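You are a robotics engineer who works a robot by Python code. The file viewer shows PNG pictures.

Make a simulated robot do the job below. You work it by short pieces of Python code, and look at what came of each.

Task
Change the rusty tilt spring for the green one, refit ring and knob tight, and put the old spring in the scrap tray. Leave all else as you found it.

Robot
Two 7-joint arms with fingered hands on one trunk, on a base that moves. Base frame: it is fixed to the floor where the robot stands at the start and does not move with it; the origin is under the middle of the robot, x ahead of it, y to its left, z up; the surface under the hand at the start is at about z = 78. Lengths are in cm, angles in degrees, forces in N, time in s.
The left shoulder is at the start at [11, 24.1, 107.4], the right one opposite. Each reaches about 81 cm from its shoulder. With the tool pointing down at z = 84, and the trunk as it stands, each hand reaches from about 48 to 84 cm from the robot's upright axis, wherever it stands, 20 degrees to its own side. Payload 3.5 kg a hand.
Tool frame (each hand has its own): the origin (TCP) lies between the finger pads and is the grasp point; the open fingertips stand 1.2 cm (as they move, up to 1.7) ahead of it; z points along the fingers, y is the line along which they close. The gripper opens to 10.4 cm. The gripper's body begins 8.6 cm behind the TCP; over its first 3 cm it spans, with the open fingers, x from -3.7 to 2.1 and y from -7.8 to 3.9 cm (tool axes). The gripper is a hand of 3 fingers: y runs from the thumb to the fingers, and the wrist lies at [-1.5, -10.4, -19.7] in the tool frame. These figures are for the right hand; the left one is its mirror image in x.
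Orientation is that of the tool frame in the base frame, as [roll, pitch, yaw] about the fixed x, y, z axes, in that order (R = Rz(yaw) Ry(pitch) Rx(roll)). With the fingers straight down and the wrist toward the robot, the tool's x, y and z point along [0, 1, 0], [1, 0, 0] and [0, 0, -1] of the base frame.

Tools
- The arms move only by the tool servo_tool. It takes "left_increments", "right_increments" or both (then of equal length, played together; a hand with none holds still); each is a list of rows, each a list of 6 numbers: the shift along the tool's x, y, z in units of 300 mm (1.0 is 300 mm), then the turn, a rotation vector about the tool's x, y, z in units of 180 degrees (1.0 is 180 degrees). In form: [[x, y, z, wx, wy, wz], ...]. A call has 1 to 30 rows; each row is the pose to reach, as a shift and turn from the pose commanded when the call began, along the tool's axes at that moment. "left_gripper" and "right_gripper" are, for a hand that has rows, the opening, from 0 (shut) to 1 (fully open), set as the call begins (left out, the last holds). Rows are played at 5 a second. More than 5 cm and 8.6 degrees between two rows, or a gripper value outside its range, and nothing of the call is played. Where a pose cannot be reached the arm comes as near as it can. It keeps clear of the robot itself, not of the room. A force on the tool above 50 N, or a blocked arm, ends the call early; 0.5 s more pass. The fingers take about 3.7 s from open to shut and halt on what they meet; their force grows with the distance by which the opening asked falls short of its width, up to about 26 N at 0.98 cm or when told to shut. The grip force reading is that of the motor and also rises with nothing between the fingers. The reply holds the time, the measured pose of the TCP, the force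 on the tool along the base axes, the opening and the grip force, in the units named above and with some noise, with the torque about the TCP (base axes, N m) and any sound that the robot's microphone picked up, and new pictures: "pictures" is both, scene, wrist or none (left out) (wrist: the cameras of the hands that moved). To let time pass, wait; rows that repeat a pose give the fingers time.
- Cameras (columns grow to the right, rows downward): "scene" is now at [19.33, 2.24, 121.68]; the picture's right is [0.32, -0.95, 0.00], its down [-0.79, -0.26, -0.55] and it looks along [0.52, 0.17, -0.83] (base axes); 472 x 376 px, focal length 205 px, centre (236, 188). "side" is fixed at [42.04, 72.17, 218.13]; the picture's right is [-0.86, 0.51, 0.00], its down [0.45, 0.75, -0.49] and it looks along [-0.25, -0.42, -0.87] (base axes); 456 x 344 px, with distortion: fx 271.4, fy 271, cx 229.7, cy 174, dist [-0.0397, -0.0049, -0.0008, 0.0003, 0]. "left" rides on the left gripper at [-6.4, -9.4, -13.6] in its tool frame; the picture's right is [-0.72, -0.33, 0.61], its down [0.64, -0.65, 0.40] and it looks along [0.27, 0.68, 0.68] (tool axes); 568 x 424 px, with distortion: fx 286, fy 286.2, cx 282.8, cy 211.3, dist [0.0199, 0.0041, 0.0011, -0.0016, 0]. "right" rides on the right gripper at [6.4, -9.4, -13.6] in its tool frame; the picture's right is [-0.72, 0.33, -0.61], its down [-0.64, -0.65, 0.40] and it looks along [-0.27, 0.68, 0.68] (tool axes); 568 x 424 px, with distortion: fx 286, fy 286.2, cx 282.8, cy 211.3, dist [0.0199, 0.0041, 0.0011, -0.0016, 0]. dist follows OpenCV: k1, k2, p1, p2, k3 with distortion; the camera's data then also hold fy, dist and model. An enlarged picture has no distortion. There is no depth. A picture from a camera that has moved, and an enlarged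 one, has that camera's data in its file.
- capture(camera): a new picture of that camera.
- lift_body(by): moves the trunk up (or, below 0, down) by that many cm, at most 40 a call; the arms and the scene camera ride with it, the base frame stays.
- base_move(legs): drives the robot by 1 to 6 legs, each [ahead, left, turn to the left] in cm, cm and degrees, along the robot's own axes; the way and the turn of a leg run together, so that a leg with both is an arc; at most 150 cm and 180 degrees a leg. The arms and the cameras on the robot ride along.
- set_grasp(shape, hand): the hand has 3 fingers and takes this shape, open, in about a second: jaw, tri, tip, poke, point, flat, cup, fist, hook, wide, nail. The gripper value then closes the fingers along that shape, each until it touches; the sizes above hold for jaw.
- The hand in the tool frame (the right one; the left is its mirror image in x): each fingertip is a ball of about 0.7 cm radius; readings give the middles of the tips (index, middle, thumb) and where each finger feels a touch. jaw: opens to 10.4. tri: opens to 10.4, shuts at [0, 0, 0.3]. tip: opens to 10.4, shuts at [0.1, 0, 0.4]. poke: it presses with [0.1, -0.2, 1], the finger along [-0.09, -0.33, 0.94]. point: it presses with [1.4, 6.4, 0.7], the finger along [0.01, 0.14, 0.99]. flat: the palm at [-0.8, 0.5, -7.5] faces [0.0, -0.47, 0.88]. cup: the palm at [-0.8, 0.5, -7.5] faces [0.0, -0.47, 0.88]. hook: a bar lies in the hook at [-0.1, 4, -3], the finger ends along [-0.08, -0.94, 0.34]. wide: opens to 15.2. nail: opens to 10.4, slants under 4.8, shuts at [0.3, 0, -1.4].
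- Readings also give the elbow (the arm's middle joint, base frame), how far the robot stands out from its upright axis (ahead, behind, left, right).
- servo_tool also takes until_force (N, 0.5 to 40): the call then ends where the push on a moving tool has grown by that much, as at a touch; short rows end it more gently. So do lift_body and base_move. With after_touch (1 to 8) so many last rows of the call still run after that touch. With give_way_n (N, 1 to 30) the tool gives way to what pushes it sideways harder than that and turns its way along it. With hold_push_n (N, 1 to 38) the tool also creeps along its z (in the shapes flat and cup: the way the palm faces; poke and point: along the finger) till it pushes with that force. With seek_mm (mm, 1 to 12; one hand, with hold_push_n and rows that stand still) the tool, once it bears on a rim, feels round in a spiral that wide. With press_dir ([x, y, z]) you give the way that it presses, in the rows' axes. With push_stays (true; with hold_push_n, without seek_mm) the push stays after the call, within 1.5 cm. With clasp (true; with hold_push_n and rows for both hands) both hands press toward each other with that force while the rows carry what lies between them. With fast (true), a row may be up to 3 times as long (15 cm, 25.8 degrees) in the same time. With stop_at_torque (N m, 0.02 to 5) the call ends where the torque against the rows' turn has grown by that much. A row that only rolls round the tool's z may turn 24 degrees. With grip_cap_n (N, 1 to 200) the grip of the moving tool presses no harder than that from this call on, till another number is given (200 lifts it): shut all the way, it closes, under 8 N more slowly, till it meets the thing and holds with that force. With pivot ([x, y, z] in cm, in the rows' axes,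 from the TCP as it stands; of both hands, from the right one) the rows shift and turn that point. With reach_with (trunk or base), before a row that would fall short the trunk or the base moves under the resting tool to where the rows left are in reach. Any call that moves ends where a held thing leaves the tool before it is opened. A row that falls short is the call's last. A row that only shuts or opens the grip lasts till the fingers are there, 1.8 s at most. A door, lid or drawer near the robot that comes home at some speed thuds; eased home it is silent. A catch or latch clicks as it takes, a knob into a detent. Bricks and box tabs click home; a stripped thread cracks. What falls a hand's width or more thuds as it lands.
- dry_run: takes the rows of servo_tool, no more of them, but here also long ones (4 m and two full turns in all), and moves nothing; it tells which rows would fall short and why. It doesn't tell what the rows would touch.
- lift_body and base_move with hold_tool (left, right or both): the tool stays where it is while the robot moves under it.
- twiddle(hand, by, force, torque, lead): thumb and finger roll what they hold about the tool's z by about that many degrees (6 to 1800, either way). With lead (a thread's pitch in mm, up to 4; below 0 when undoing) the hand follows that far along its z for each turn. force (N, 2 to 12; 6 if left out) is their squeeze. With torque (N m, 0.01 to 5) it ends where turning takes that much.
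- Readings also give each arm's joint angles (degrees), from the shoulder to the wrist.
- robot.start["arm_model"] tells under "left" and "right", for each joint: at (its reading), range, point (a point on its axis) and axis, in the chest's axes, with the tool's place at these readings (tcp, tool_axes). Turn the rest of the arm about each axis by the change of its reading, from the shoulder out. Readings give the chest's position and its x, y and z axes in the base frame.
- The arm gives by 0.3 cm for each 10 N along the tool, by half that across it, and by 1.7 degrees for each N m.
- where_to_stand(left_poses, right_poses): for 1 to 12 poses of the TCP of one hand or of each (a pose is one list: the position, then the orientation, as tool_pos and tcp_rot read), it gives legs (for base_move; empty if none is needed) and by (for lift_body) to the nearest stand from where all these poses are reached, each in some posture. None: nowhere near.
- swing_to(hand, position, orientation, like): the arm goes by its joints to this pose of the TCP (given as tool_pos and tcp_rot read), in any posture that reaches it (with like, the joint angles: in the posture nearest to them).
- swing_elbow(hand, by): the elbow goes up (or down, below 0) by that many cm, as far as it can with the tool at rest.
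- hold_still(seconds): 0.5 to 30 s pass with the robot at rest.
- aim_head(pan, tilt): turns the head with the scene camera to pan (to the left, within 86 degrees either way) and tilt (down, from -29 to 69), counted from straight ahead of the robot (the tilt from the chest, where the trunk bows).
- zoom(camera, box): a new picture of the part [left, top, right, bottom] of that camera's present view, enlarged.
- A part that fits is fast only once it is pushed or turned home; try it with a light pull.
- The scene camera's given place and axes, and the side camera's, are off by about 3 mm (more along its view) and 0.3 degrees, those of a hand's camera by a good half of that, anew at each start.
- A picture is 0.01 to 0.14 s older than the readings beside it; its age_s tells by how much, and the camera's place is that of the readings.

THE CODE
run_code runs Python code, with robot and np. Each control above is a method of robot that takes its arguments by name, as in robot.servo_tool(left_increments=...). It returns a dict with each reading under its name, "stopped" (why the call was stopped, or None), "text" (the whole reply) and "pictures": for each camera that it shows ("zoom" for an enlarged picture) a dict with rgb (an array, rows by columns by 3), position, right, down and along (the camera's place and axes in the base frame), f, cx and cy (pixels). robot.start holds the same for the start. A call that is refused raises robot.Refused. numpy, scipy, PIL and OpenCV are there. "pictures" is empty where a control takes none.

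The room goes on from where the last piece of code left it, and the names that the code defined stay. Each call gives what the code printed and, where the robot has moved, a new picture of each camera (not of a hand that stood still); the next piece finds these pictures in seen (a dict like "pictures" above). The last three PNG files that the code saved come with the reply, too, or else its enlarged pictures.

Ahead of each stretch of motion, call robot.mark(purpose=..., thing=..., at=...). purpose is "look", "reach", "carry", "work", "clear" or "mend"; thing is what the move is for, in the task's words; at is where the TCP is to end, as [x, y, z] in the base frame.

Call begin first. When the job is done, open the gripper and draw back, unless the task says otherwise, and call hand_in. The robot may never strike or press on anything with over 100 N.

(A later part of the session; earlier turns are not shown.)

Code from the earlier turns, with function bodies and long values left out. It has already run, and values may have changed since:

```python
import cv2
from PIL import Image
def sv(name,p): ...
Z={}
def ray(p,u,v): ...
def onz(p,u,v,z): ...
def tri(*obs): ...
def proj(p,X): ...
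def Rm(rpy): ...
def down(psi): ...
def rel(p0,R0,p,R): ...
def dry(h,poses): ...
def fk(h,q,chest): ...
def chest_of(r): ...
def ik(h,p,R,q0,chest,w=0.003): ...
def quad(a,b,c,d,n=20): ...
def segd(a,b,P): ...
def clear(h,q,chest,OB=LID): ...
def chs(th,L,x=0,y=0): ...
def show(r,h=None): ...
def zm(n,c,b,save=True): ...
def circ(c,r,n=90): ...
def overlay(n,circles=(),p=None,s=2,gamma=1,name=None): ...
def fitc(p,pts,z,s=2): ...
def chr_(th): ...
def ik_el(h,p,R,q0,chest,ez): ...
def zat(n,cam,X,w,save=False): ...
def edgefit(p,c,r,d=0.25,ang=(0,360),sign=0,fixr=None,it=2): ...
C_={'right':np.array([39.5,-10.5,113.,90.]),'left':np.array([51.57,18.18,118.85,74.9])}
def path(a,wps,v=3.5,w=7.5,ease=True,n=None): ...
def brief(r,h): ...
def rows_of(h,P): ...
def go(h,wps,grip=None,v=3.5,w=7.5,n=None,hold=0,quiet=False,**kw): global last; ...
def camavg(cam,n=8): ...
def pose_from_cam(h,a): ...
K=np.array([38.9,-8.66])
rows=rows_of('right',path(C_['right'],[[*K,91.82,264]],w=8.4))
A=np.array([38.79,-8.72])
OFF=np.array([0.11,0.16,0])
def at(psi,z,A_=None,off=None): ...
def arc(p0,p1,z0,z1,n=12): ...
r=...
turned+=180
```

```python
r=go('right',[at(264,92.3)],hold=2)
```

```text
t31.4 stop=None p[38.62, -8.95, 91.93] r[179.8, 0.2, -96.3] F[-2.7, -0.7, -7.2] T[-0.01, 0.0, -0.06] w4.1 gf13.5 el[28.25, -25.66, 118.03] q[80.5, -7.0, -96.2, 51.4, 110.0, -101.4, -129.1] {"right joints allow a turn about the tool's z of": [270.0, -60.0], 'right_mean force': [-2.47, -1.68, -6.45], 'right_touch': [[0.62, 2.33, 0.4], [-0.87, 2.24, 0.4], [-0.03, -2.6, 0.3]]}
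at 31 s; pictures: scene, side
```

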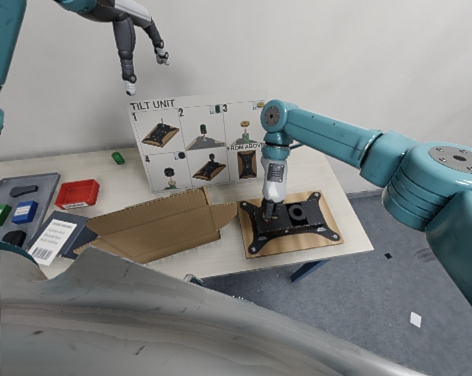

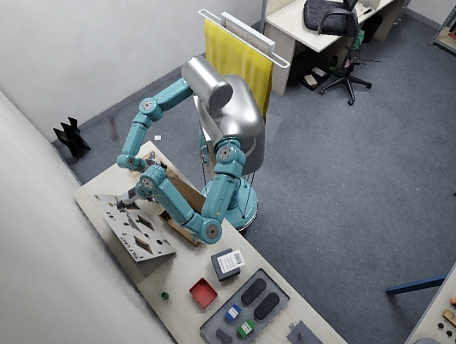

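```python
def turn(p0,p1,z0,z1,**kw):
    try: return go('right',arc(p0,p1,z0,z1),w=15,n=max(2,int(np.ceil(abs(p1-p0)/13))),**kw)
    except robot.Refused as ex:
        print(ex); return go('right',arc(p0,p1,z0,z1),w=8.4,**kw)
def undo_stroke():
    global turned
    z=91.7+0.14*turned/180
    go('right',[C_['right']],grip=0.58,quiet=True)
    turn(264,84,C_['right'][2],z,quiet=True)
    go('right',[C_['right']],grip=0.35)
    r=turn(84,264,z,z+0.45,hold=2); turned+=180
    return r
for i in range(3):
    r=undo_stroke(); print('turned',turned)
    if r['stopped'] or r['right_mean force'][2]>-2.5: break
p=zat('k_r8','right',[*K,91],220); overlay('k_r8',[([*K,93.5],2.11),([*K,83.9],1.55)],gamma=.7)
```

```text
t38.0 stop=None p[38.87, -8.64, 92.04] r[-179.6, 0.0, 84.0] F[-1.8, 0.8, 0.2] T[-0.01, -0.05, -0.06] w3.94 gf14.4 el[21.99, -36.3, 110.54] q[63.7, 15.4, -88.5, 114.2, 22.7, -93.2, 84.7] {"right joints allow a turn about the tool's z of": [90.0, -230.0], 'right_mean force': [-0.65, -0.08, -0.28], 'right_touch': [[0.57, 2.28, 0.49], [-0.88, 2.16, 0.39], [0.0, -2.62, 0.33]]}
t41.3 stop=None p[38.6, -8.84, 92.07] r[179.9, 0.3, -96.3] F[0.0, -2.8, -6.8] T[-0.01, 0.0, -0.05] w4.09 gf11.1 el[28.08, -25.94, 118.49] q[81.2, -7.0, -97.3, 51.6, 111.4, -100.7, -129.2] {"right joints allow a turn about the tool's z of": [270.0, -60.0], 'right_mean force': [-0.41, -3.07, -6.67], 'right_touch': [[0.61, 2.44, 0.39], [-0.96, 2.32, 0.36], [0.05, -2.53, 0.3]]}
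turned 539
t47.7 stop=None p[38.7, -8.64, 91.94] r[-179.8, -0.2, 83.9] F[-2.7, 0.9, -0.2] T[0.04, -0.02, 0.02] w4.14 gf19.4 el[22.3, -36.33, 111.39] q[66.3, 15.5, -90.9, 114.7, 24.4, -92.5, 87.5] {"right joints allow a turn about the tool's z of": [90.0, -230.0], 'right_mean force': [-1.59, 0.11, 0.01], 'right_touch': [[0.67, 2.46, 0.38], [-0.94, 2.4, 0.32], [0.09, -2.54, 0.33]]}
t51.2 stop=None p[38.8, -8.85, 92.27] r[-179.9, 0.1, -96.2] F[0.6, -2.0, -8.6] T[0.03, 0.04, -0.06] w4.11 gf12.6 el[28.35, -25.8, 118.85] q[82.0, -7.2, -98.9, 51.6, 112.8, -100.0, -129.5] {"right joints allow a turn about the tool's z of": [100.0, -60.0], 'right_mean force': [0.95, -2.54, -7.46], 'right_touch': [[0.56, 2.42, 0.36], [-0.79, 2.3, 0.39], [0.15, -2.54, 0.3]]}
turned 719
t58.0 stop=None p[38.88, -8.66, 92.21] r[179.8, 0.0, 83.9] F[-1.7, 0.2, -1.4] T[-0.01, 0.02, -0.06] w3.88 gf14.0 el[23.29, -36.46, 112.96] q[69.5, 15.1, -93.9, 114.3, 26.2, -91.2, 90.2] {"right joints allow a turn about the tool's z of": [90.0, -70.0], 'right_mean force': [-1.14, 0.22, -0.04], 'right_touch': [[0.61, 2.23, 0.42], [-0.92, 2.19, 0.36], [0.0, -2.71, 0.36]]}
t61.3 stop=None p[38.57, -8.97, 92.38] r[179.7, 0.3, -96.3] F[-1.4, -0.7, -5.4] T[-0.04, 0.04, -0.05] w4.08 gf11.9 el[28.25, -25.66, 118.84] q[81.9, -7.1, -98.6, 51.4, 112.9, -100.5, -129.5] {"right joints allow a turn about the tool's z of": [270.0, -60.0], 'right_mean force': [-1.16, -1.92, -4.93], 'right_touch': [[0.63, 2.22, 0.44], [-0.72, 2.31, 0.38], [-0.04, -2.56, 0.28]]}
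turned 899
at 61 s; pictures: scene, right, side, k_r8.png
```

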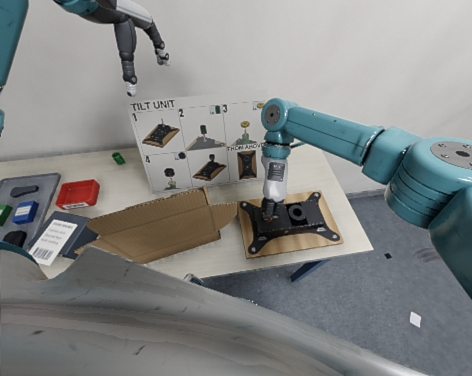

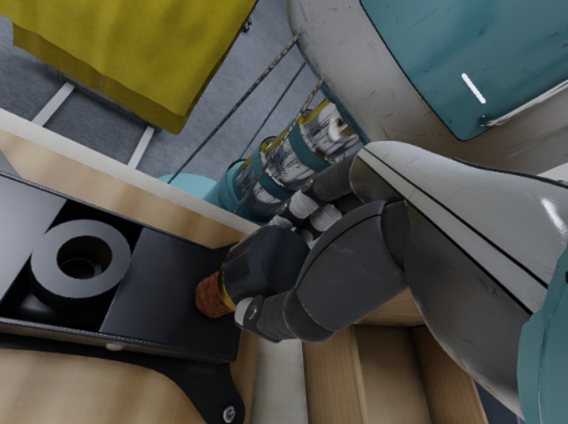

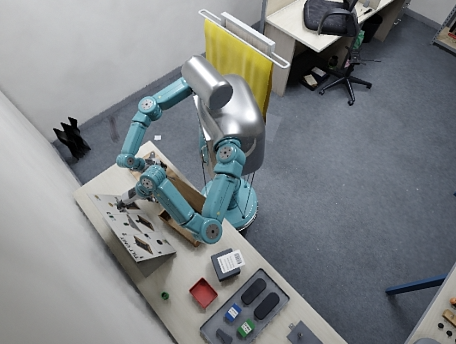

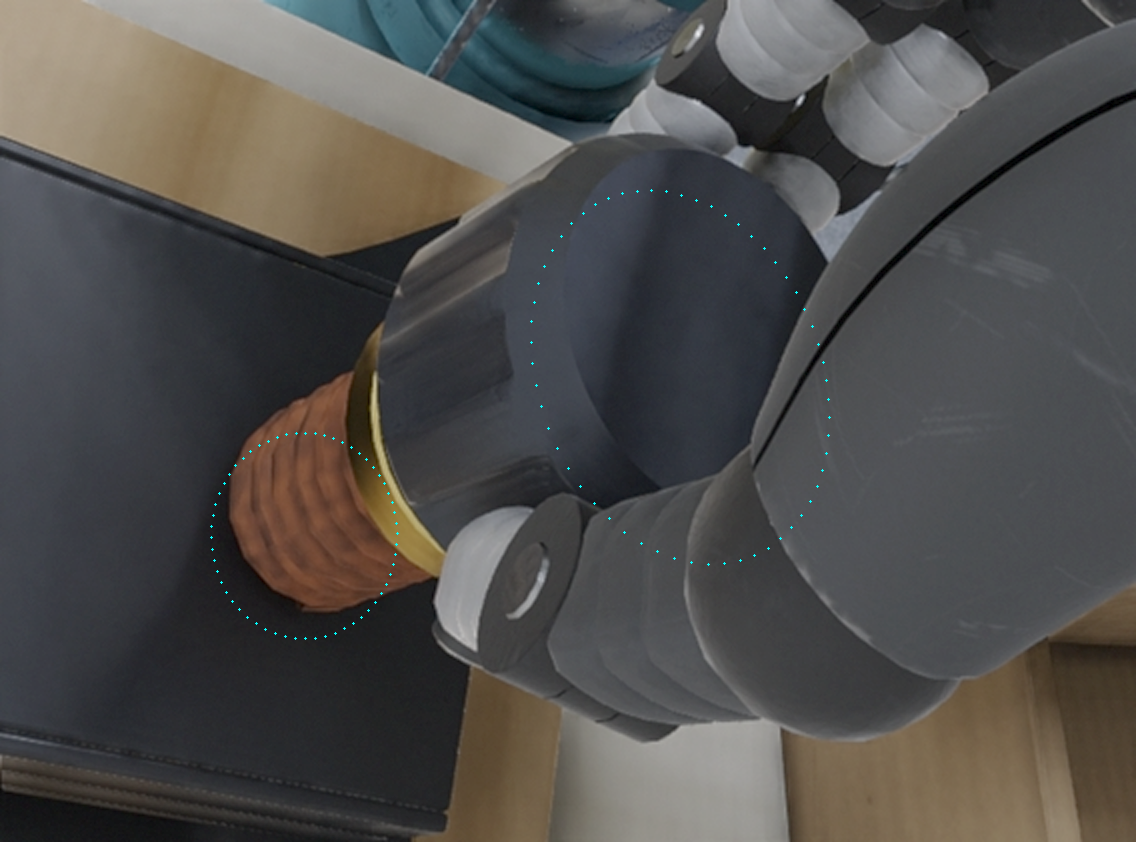

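```python
# silhouette points of the knob's top face, and a fixed corner of the housing, in the pictures at the same hand angle
for n,top,left,corner in [('k_r5',(668,151),(562,290),(467,681)),('k_r7',(668,155),(561,290),(464,678)),('k_r8',(675,149),(565,285),(471,668))]:
    p=Z[n]; hc=onz(p,corner[0]/2,corner[1]/2,83.9)
    sb={'k_r5':(226,500),'k_r7':(226,497),'k_r8':(230,492)}[n]
    print(n,p['position'],'corner',hc,'spring',onz(p,sb[0]/2,sb[1]/2,84),'left',onz(p,left[0]/2,left[1]/2,93.5),onz(p,left[0]/2,left[1]/2,93.8))
def stack(ns,box,name):
    ims=[cv2.resize((255*(Z[n]['rgb'][box[1]:box[3],box[0]:box[2]]/255.)**.6).astype(np.uint8),None,fx=3,fy=3,interpolation=cv2.INTER_CUBIC) for n in ns]
    Image.fromarray(np.hstack(ims)).save(name)
stack(['k_r5','k_r7','k_r8'],(150,60,310,320),'cmp.png')
```

```text
k_r5 [ 47.34 -15.99 105.19] corner [39.51 -5.23 83.9 ] spring [ 38.92 -10.02  84.  ] left [ 39.13 -10.5   93.5 ] [ 39.34 -10.64  93.8 ]
k_r7 [ 47.27 -16.24 105.4 ] corner [39.61 -5.22 83.9 ] spring [ 38.97 -10.03  84.  ] left [ 39.07 -10.53  93.5 ] [ 39.28 -10.68  93.8 ]
k_r8 [ 47.3  -16.34 106.01] corner [39.55 -5.2  83.9 ] spring [ 38.97 -10.09  84.  ] left [ 38.9  -10.46  93.5 ] [ 39.11 -10.6   93.8 ]
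at 61 s; pictures: cmp.png
```

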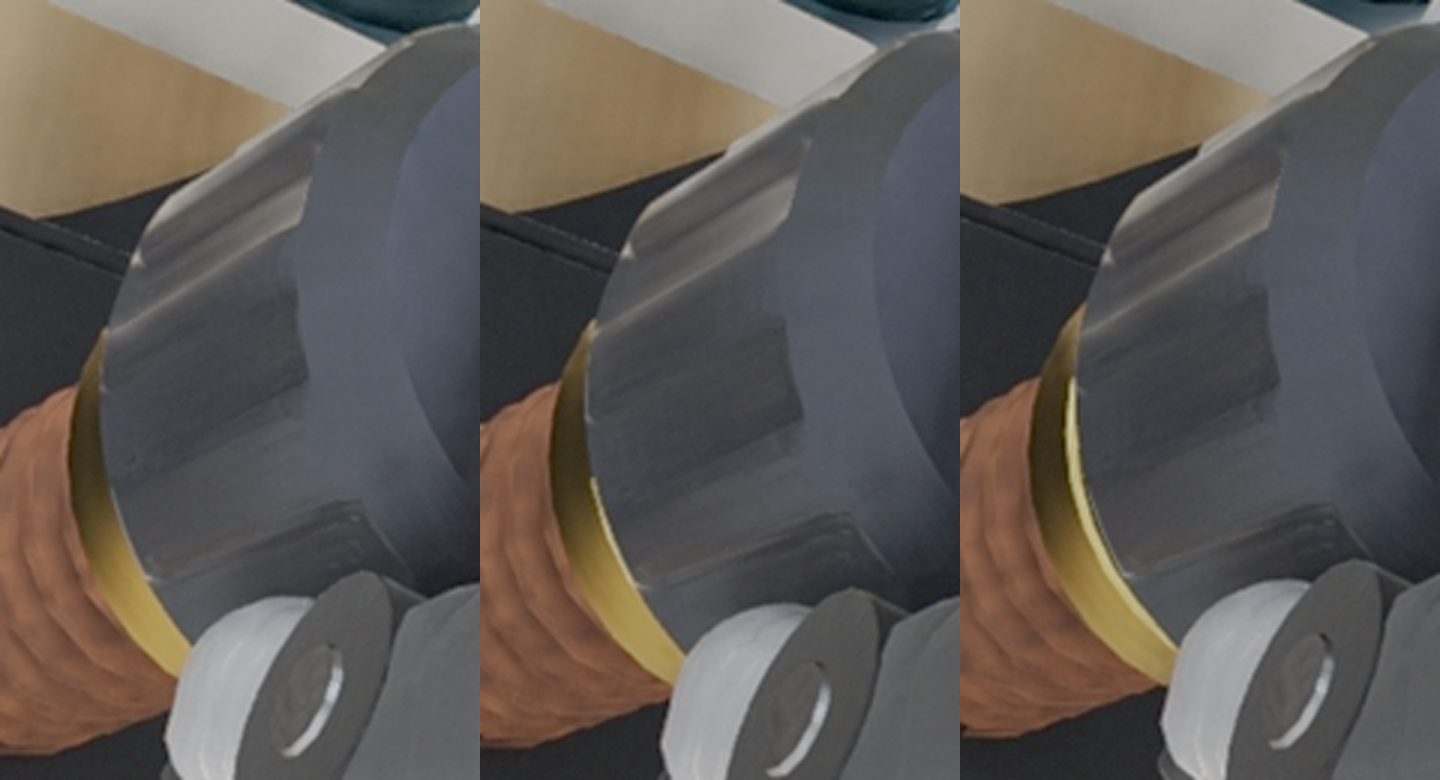

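```python
PITCH=0.125
A=np.array([38.78,-8.74])
def undo_stroke():
    global turned,zg
    zg=91.7+PITCH*turned/360
    go('right',[C_['right']],grip=0.58,quiet=True)
    turn(264,84,C_['right'][2],zg,quiet=True)
    go('right',[C_['right']],grip=0.35)
    r=turn(84,264,zg,zg+0.4,hold=2); turned+=180
    return r
for i in range(3):
    r=undo_stroke(); print('turned',turned)
    if r['stopped'] or r['right_mean force'][2]>-2.5: break
p=zat('k_r9','right',[*K,91],220); overlay('k_r9',[],gamma=.7)
```

```text
t67.7 stop=None p[39.03, -8.74, 91.85] r[179.9, 0.1, 84.0] F[-1.1, -0.3, -0.5] T[0.0, 0.02, 0.0] w4.01 gf15.9 el[23.1, -36.36, 112.65] q[68.9, 15.1, -93.8, 113.9, 25.6, -91.0, 89.8] {"right joints allow a turn about the tool's z of": [90.0, -70.0], 'right_mean force': [-0.87, 0.05, -0.13], 'right_touch': [[0.63, 2.13, 0.33], [-0.9, 2.23, 0.41], [0.0, -2.7, 0.21]]}
t71.2 stop=None p[38.54, -8.85, 92.12] r[179.7, 0.2, -96.2] F[-1.8, -2.3, -4.5] T[0.01, 0.03, -0.01] w4.03 gf11.1 el[28.18, -25.74, 118.58] q[81.0, -7.2, -97.5, 51.0, 111.4, -100.9, -129.6] {"right joints allow a turn about the tool's z of": [270.0, -60.0], 'right_mean force': [-1.7, -2.37, -4.73], 'right_touch': [[0.62, 2.21, 0.36], [-0.91, 2.24, 0.39], [0.02, -2.61, 0.34]]}
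turned 1079
t77.8 stop=None p[39.0, -8.72, 91.99] r[-179.8, -0.1, 84.0] F[-0.6, -0.4, 0.4] T[-0.01, 0.04, -0.03] w4.02 gf15.4 el[22.6, -36.64, 111.52] q[65.9, 15.5, -90.7, 114.2, 24.1, -92.2, 87.0] {"right joints allow a turn about the tool's z of": [90.0, -230.0], 'right_mean force': [-0.78, -0.07, 0.29], 'right_touch': [[0.66, 2.32, 0.42], [-0.99, 2.2, 0.31], [0.0, -2.57, 0.3]]}
t81.5 stop=None p[38.64, -8.7, 92.1] r[179.9, 0.1, -96.0] F[-1.5, 0.5, -7.8] T[0.03, -0.01, -0.03] w4.05 gf10.5 el[28.08, -25.6, 118.89] q[81.7, -7.3, -98.4, 51.1, 112.2, -100.5, -129.7] {"right joints allow a turn about the tool's z of": [100.0, -60.0], 'right_mean force': [-2.23, 0.15, -7.14], 'right_touch': [[0.58, 2.23, 0.39], [-0.94, 2.25, 0.47], [0.07, -2.62, 0.27]]}
turned 1259
t88.0 stop=None p[38.79, -8.71, 92.02] r[-179.9, 0.2, 84.1] F[-4.0, -0.1, 0.9] T[0.05, 0.04, -0.02] w4.04 gf18.7 el[22.94, -36.37, 112.52] q[68.3, 15.3, -93.1, 114.3, 25.5, -91.5, 89.1] {"right joints allow a turn about the tool's z of": [90.0, -230.0], 'right_mean force': [-2.91, 0.05, -0.06], 'right_touch': [[0.67, 2.34, 0.32], [-0.83, 2.31, 0.34], [-0.03, -2.47, 0.41]]}
t91.7 stop=None p[38.5, -8.9, 92.54] r[-179.7, 0.1, -96.1] F[1.8, -0.7, -0.8] T[0.01, -0.05, 0.01] w4.19 gf14.8 el[27.91, -25.86, 118.9] q[81.7, -6.9, -97.7, 51.9, 111.8, -100.6, -129.1] {"right joints allow a turn about the tool's z of": [270.0, -60.0], 'right_mean force': [2.07, -1.09, -3.34], 'right_touch': [[0.54, 2.43, 0.42], [-0.86, 2.41, 0.32], [-0.01, -2.45, 0.39]]}
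turned 1439
at 92 s; pictures: scene, side, k_r9.png
```

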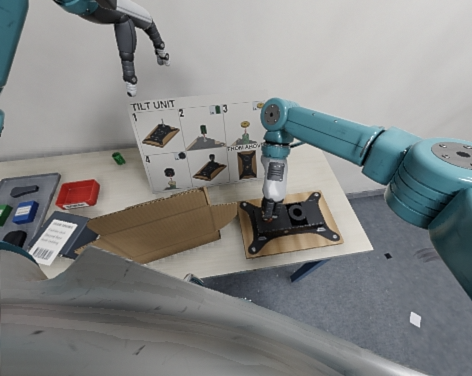

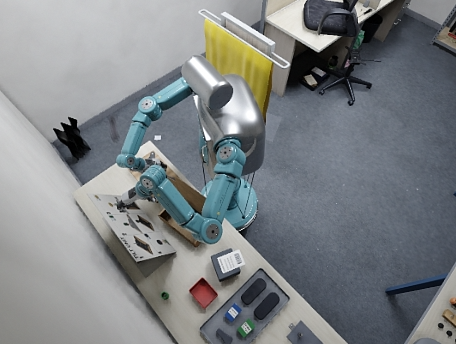

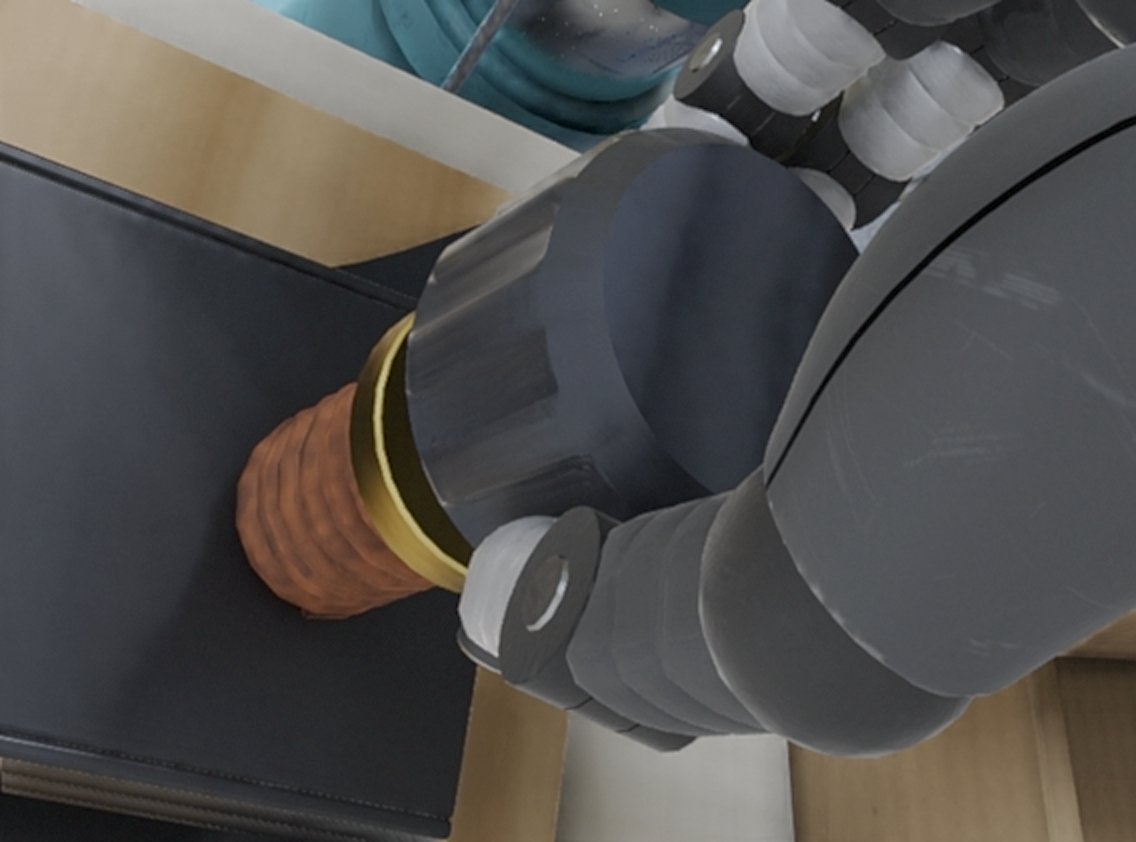

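```python
cs=np.array([onz(Z['unit'],*uv,83.9) for uv in [(283,123),(345,130),(380,229),(311,220)]]); print(cs,cs.mean(0))
print('flat corner',tri((Z['unit'],346,128),(Z['k_d1'],217/2,246/2)),tri((Z['unit'],381,231),(Z['k_d1'],353/2,152/2)),'socket',tri((Z['unit'],270,160),(Z['k_d1'],366/2,279/2)))
REST=cs.mean(0)[:2]+[-0.15,0]
robot.mark(purpose='carry',thing='knob',at=[*REST,85.8])
r=go('right',[at(268,93.1),at(268,95.5)],v=0.5,until_force=6)
p=zat('k_r10','right',[*K,92],220); overlay('k_r10',[],gamma=.7)
zat('k_s10','scene',[*K,90],80,True);
```

```text
[[ 45.09 -19.42  83.9 ]
 [ 46.01 -24.11  83.9 ]
 [ 38.41 -25.64  83.9 ]
 [ 37.52 -20.98  83.9 ]] [ 41.76 -22.54  83.9 ]
flat corner (array([ 46.53, -24.56,  83.5 ]), [0.06, 0.06]) (array([ 38.74, -26.48,  83.06]), [0.14, 0.14]) socket (array([ 40.99, -18.05,  84.81]), [0.21, 0.21])
t93.2 stop=None p[38.82, -8.83, 95.59] r[-179.9, -0.2, -91.9] F[0.8, 0.6, -0.1] T[-0.03, -0.01, 0.01] w4.19 gf14.3 el[28.34, -25.74, 120.39] q[84.5, -7.1, -95.9, 53.9, 112.1, -104.8, -129.7] {"right joints allow a turn about the tool's z of": [270.0, -50.0], 'right_touch': [[0.58, 2.38, 0.39], [-0.86, 2.35, 0.24], [0.02, -2.4, 0.28]]}
at 93 s; pictures: scene, right, side, k_r10.png, k_s10.png
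```

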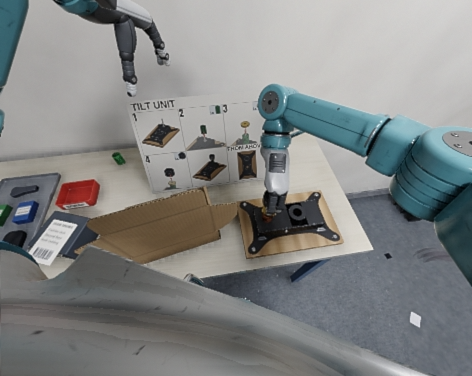

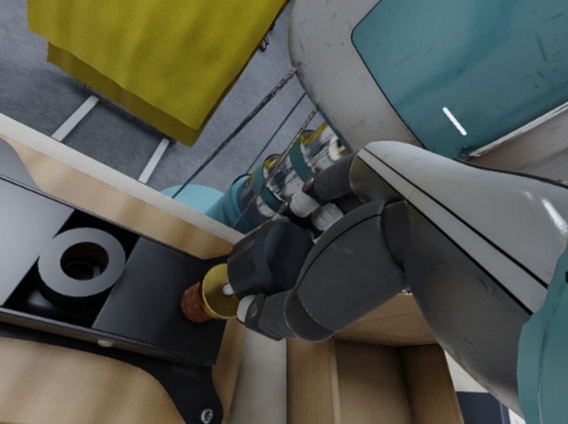

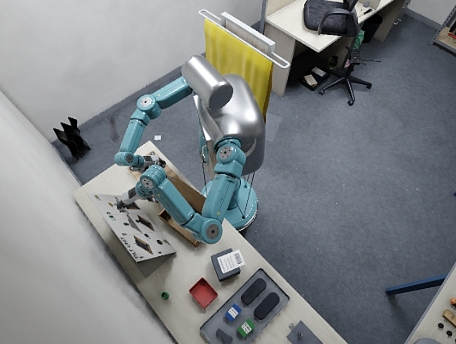

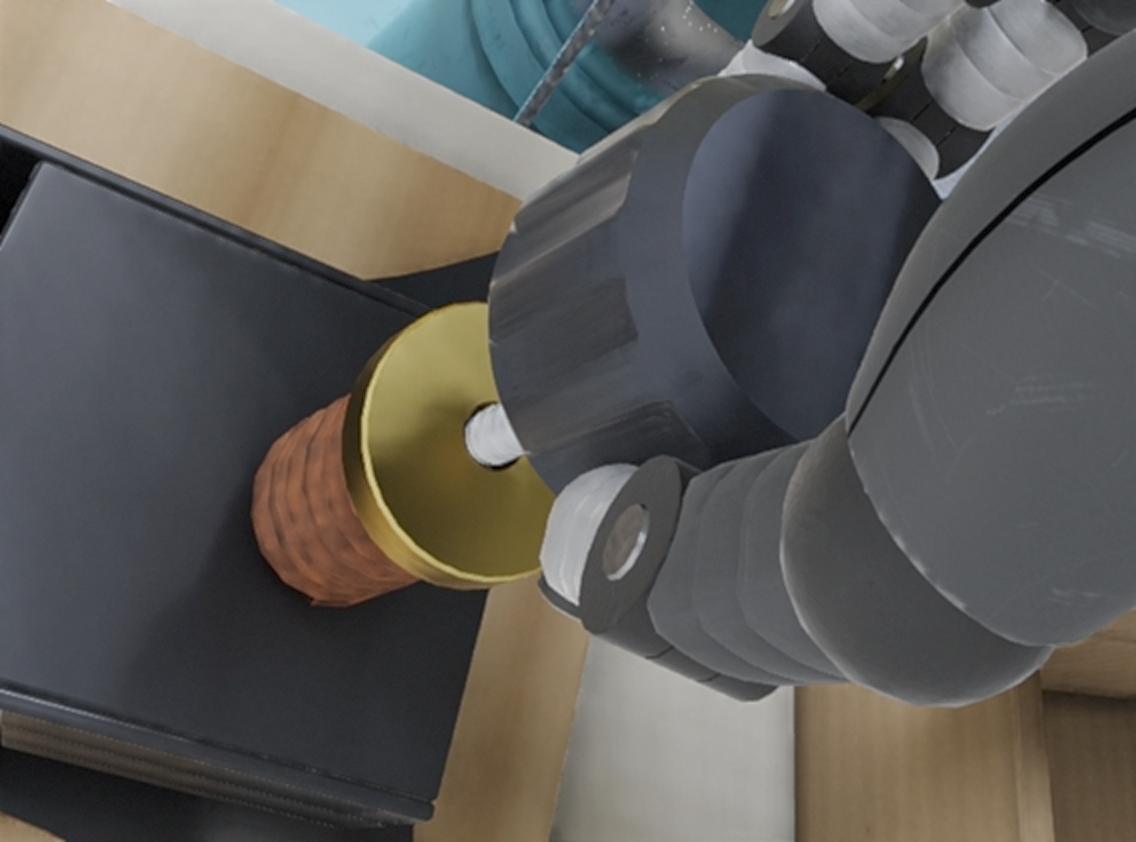

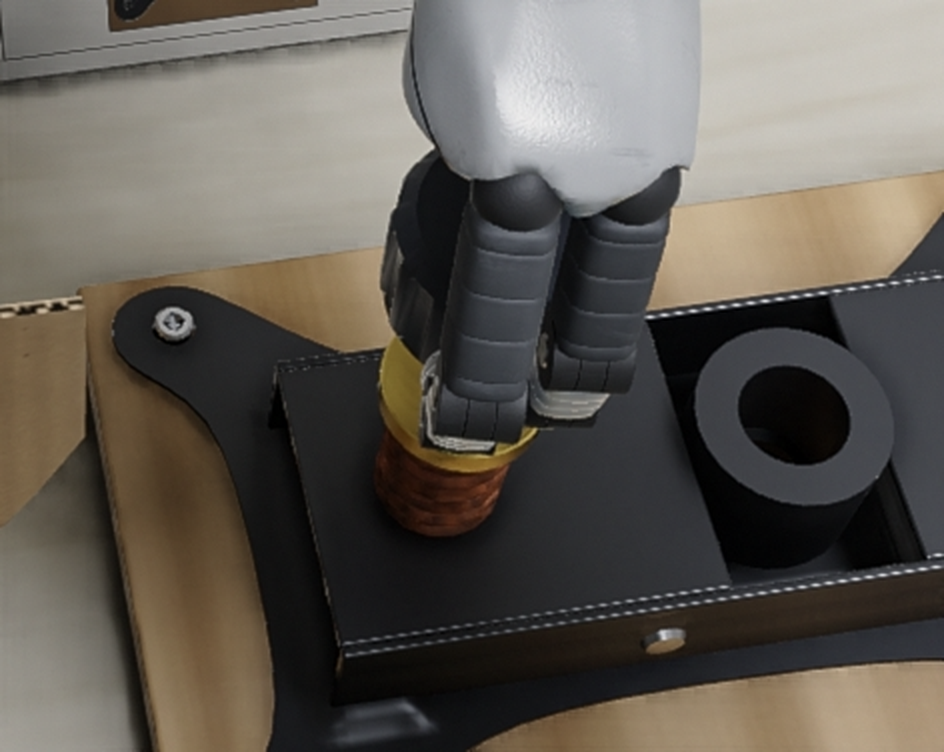

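```python
zat('f_s','scene',[41.5,-20,84],80,False); zat('f_d','side',[41.5,-20,84],76,False); zm('f_r','right',[0,170,200,370],False)
for n in ('f_s','f_d','f_r'): overlay(n,[([*REST,83.9],2.5)],gamma=.7)
```

```text
at 93 s; pictures: f_s.png, f_d.png, f_r.png
```

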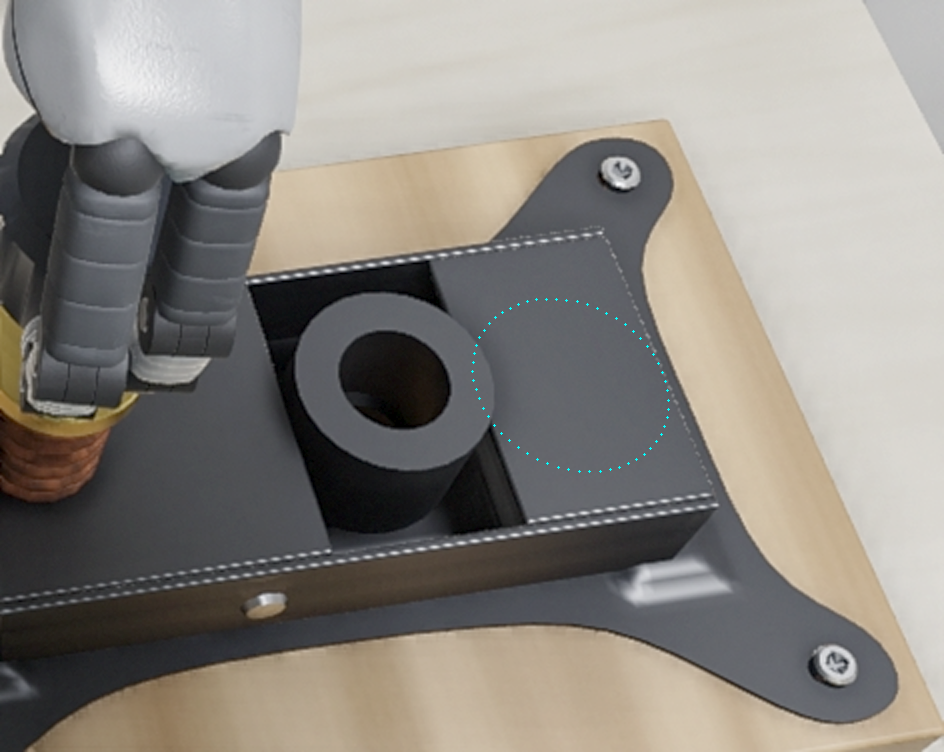

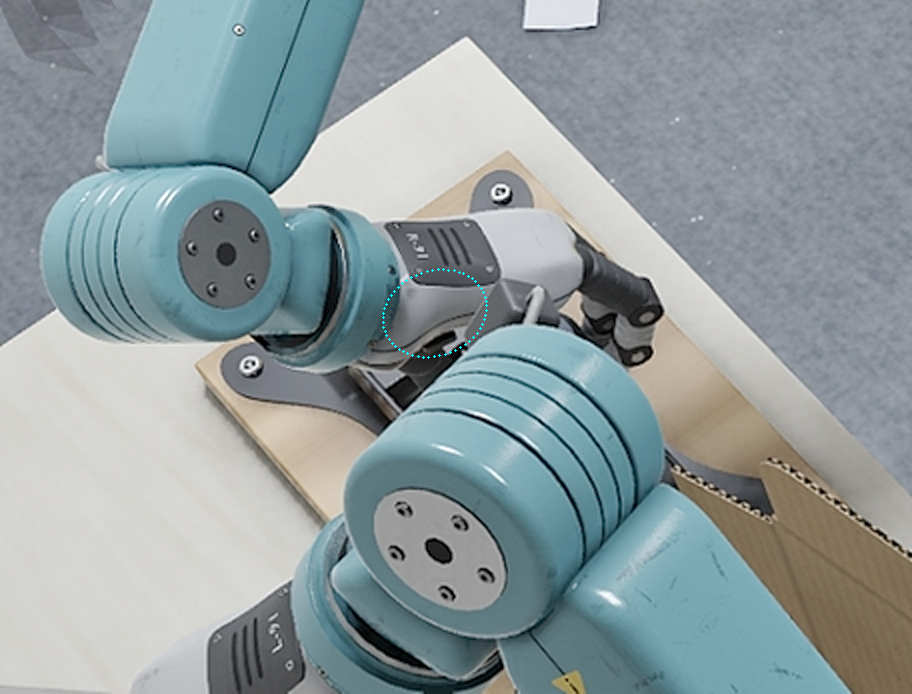

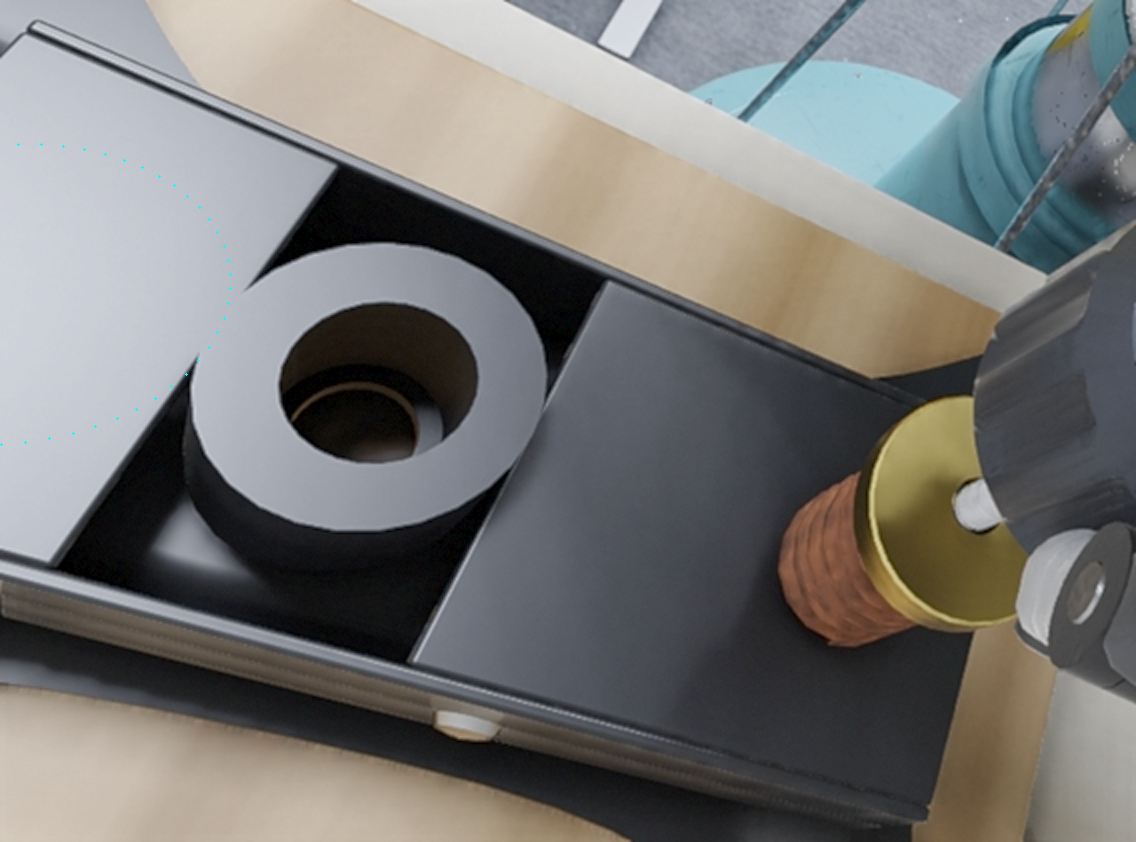

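```python
for a_,b_ in [((527,521),(338,167)),((711,495),(27,34)),((430,261),(52,563)),((329,550),(606,282)),((249,286),(411,660))]:
    print(tri((Z['f_s'],a_[0]/2,a_[1]/2),(Z['f_r'],b_[0]/2,b_[1]/2)))
def dryp(h,wps,**k):
    P=path(C_[h],wps,**k); r=robot.dry_run(**{h+'_increments':rows_of(h,P)}); print(len(P),r['text'].split('\n')[0]); return 'every row' in r['text']
dryp('right',[[41.5,-21,94,268],[42,-23.3,89,268],[42,-23.3,85,268]])
dryp('right',[[50,-20,93,160],[58,-22,85,100],[58,-22,79.5,100]],w=8.3)
```

```text
(array([ 37.45, -20.8 ,  84.31]), [0.04, 0.04])
(array([ 38.45, -25.49,  84.3 ]), [0.01, 0.01])
(array([ 44.71, -19.19,  84.48]), [0.06, 0.06])
(array([ 36.4 , -15.88,  84.21]), [0.11, 0.11])
(array([ 43.66, -14.35,  84.44]), [0.08, 0.08])
7 every row is in reach
29 every row is in reach
at 93 s; pictures: scene, side
```

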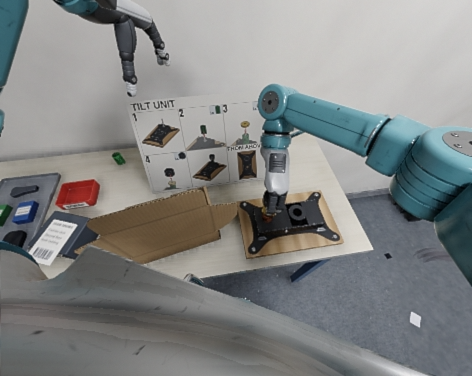

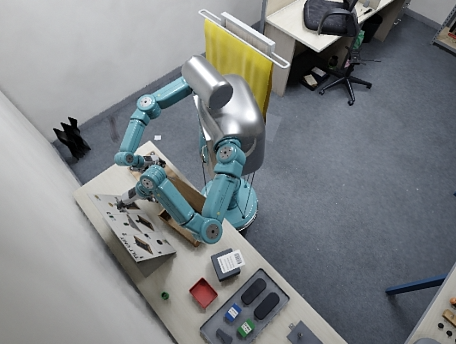

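```python
REST=np.array([41.85,-23.1]); Z0=np.zeros(3)
r=go('right',[[40.2,-15,95,268],[*REST,90,268],[*REST,87.3,268]],v=2.5)
p=zat('f_r2','right',[*REST,85],260); overlay('f_r2',[([*REST,84.2],2.5)],gamma=.7)
r=go('right',[[*REST,85.0,268]],v=0.25,until_force=2.5); print(r['text'].split('\n')[0])
p=zat('f_r3','right',[*REST,85],260); overlay('f_r3',[],gamma=.7)
zat('f_s3','scene',[*REST,85],80,True);
```

```text
t95.3 stop=None p[41.82, -23.03, 87.4] r[180.0, -0.2, -91.8] F[-0.1, -0.2, -0.5] T[-0.03, 0.02, -0.02] w4.25 gf16.7 el[27.45, -29.53, 116.49] q[78.1, 0.4, -100.6, 37.1, 103.3, -104.1, -155.3] {"right joints allow a turn about the tool's z of": [120.0, -20.0], 'right_touch': [[0.48, 2.51, 0.4], [-0.87, 2.38, 0.3], [-0.04, -2.33, 0.26]]}
t97.5 stop=stopped in row 9 (right hand): the force on the tool changed by as much as was asked; the commanded pose now lies on the row's line, as far along as the tool got p[41.81, -23.02, 85.86] r[180.0, -0.2, -91.9] F[0.2, 0.0, 1.5] T[-0.01, 0.01, -0.01] w4.27 gf15.9 el[26.87, -27.93, 115.74] q[76.1, -2.3, -100.8, 30.8, 101.7, -103.4, -158.8] {"right joints allow a turn about the tool's z of": [120.0, -20.0], 'stopped in row 9 (right hand)': "the force on the tool changed by as much as was asked; the commanded pose now lies on the row's line, as far along as the tool got", 'right_touch': [[0.58, 2.53, 0.37], [-0.87, 2.41, 0.19], [-0.05, -2.43, 0.34]]}
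time: 97.5
at 98 s; pictures: scene, right, side, f_r2.png, f_r3.png, f_s3.png
```

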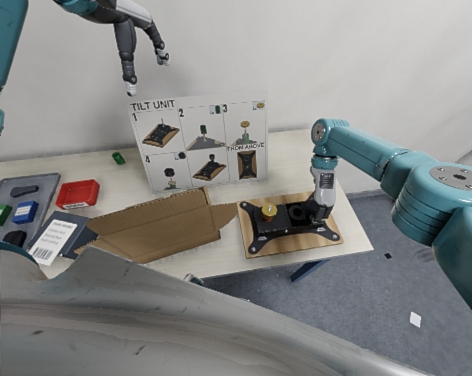

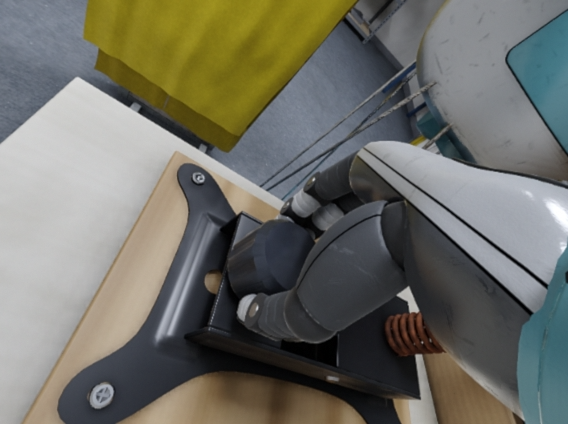

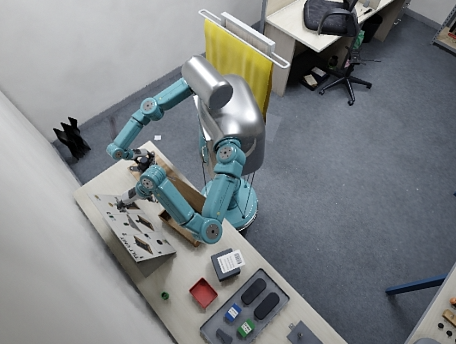

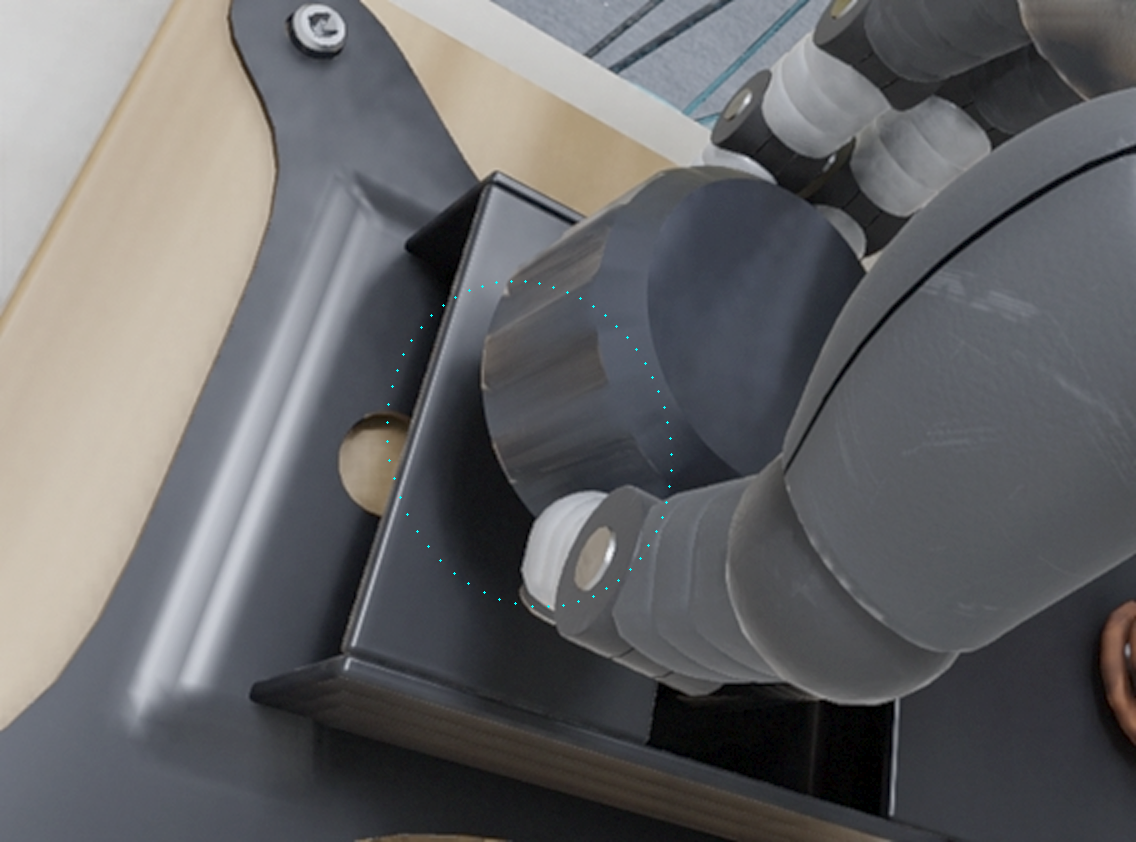

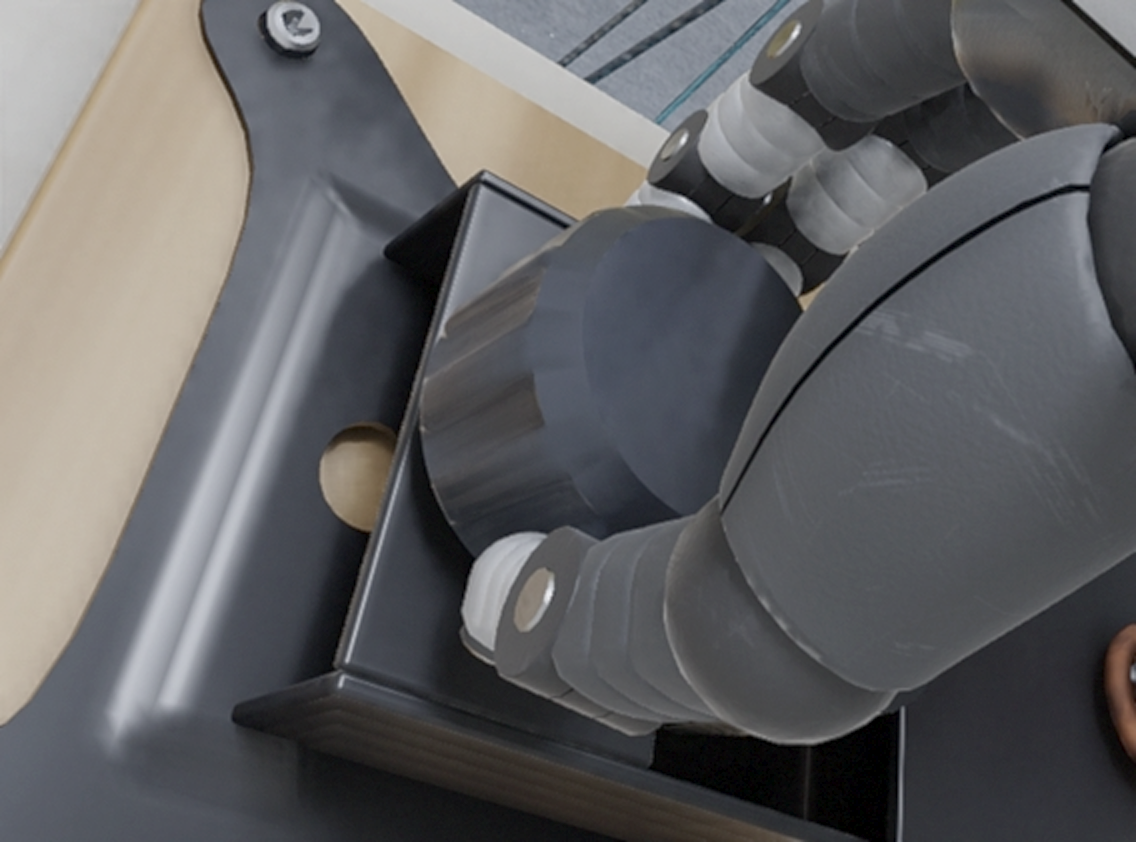

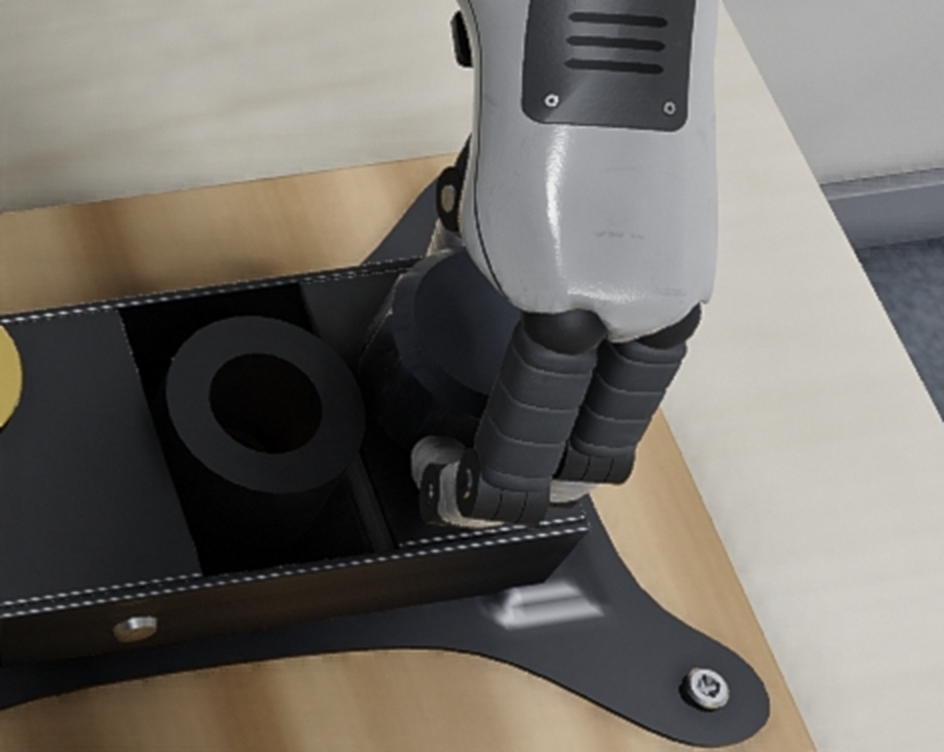

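```python
C_['right']=np.array([*REST,85.8,268.]); KNOBPOSE=C_['right'].copy()
p=zat('r_s','scene',[*A,89],78)
for z in (89.7,89.95,90.2):
    print(z,'wrist',edgefit(Z['k_r10'],[38.8-(89.95-z)*.45,-8.7+(89.95-z)*.35,z],2.05,0.15,ang=(200,380)), 'scene',edgefit(p,[38.9,-8.7,z],2.1,0.25,ang=(-100,80)))
overlay('r_s',[([*A,89.95],2.1),([*A,89.2],2.1),([*A,91.5],0.4)],gamma=.8,s=3)
overlay('k_r10',[([*A,89.95],2.1),([*A,89.2],2.1),([*A,89.95],0.5)],gamma=.8)
```

```text
89.7 wrist (array([38.52, -8.71, 89.7 ]), 1.997, 0.007) scene (array([38.83, -8.6 , 89.7 ]), 1.982, 0.012)
89.95 wrist (array([38.64, -8.79, 89.95]), 1.975, 0.008) scene (array([38.71, -8.57, 89.95]), 1.961, 0.008)
90.2 wrist (array([38.76, -8.87, 90.2 ]), 1.953, 0.008) scene (array([38.87, -8.64, 90.2 ]), 1.813, 0.013)
at 98 s; pictures: r_s.png, k_r10.png
```

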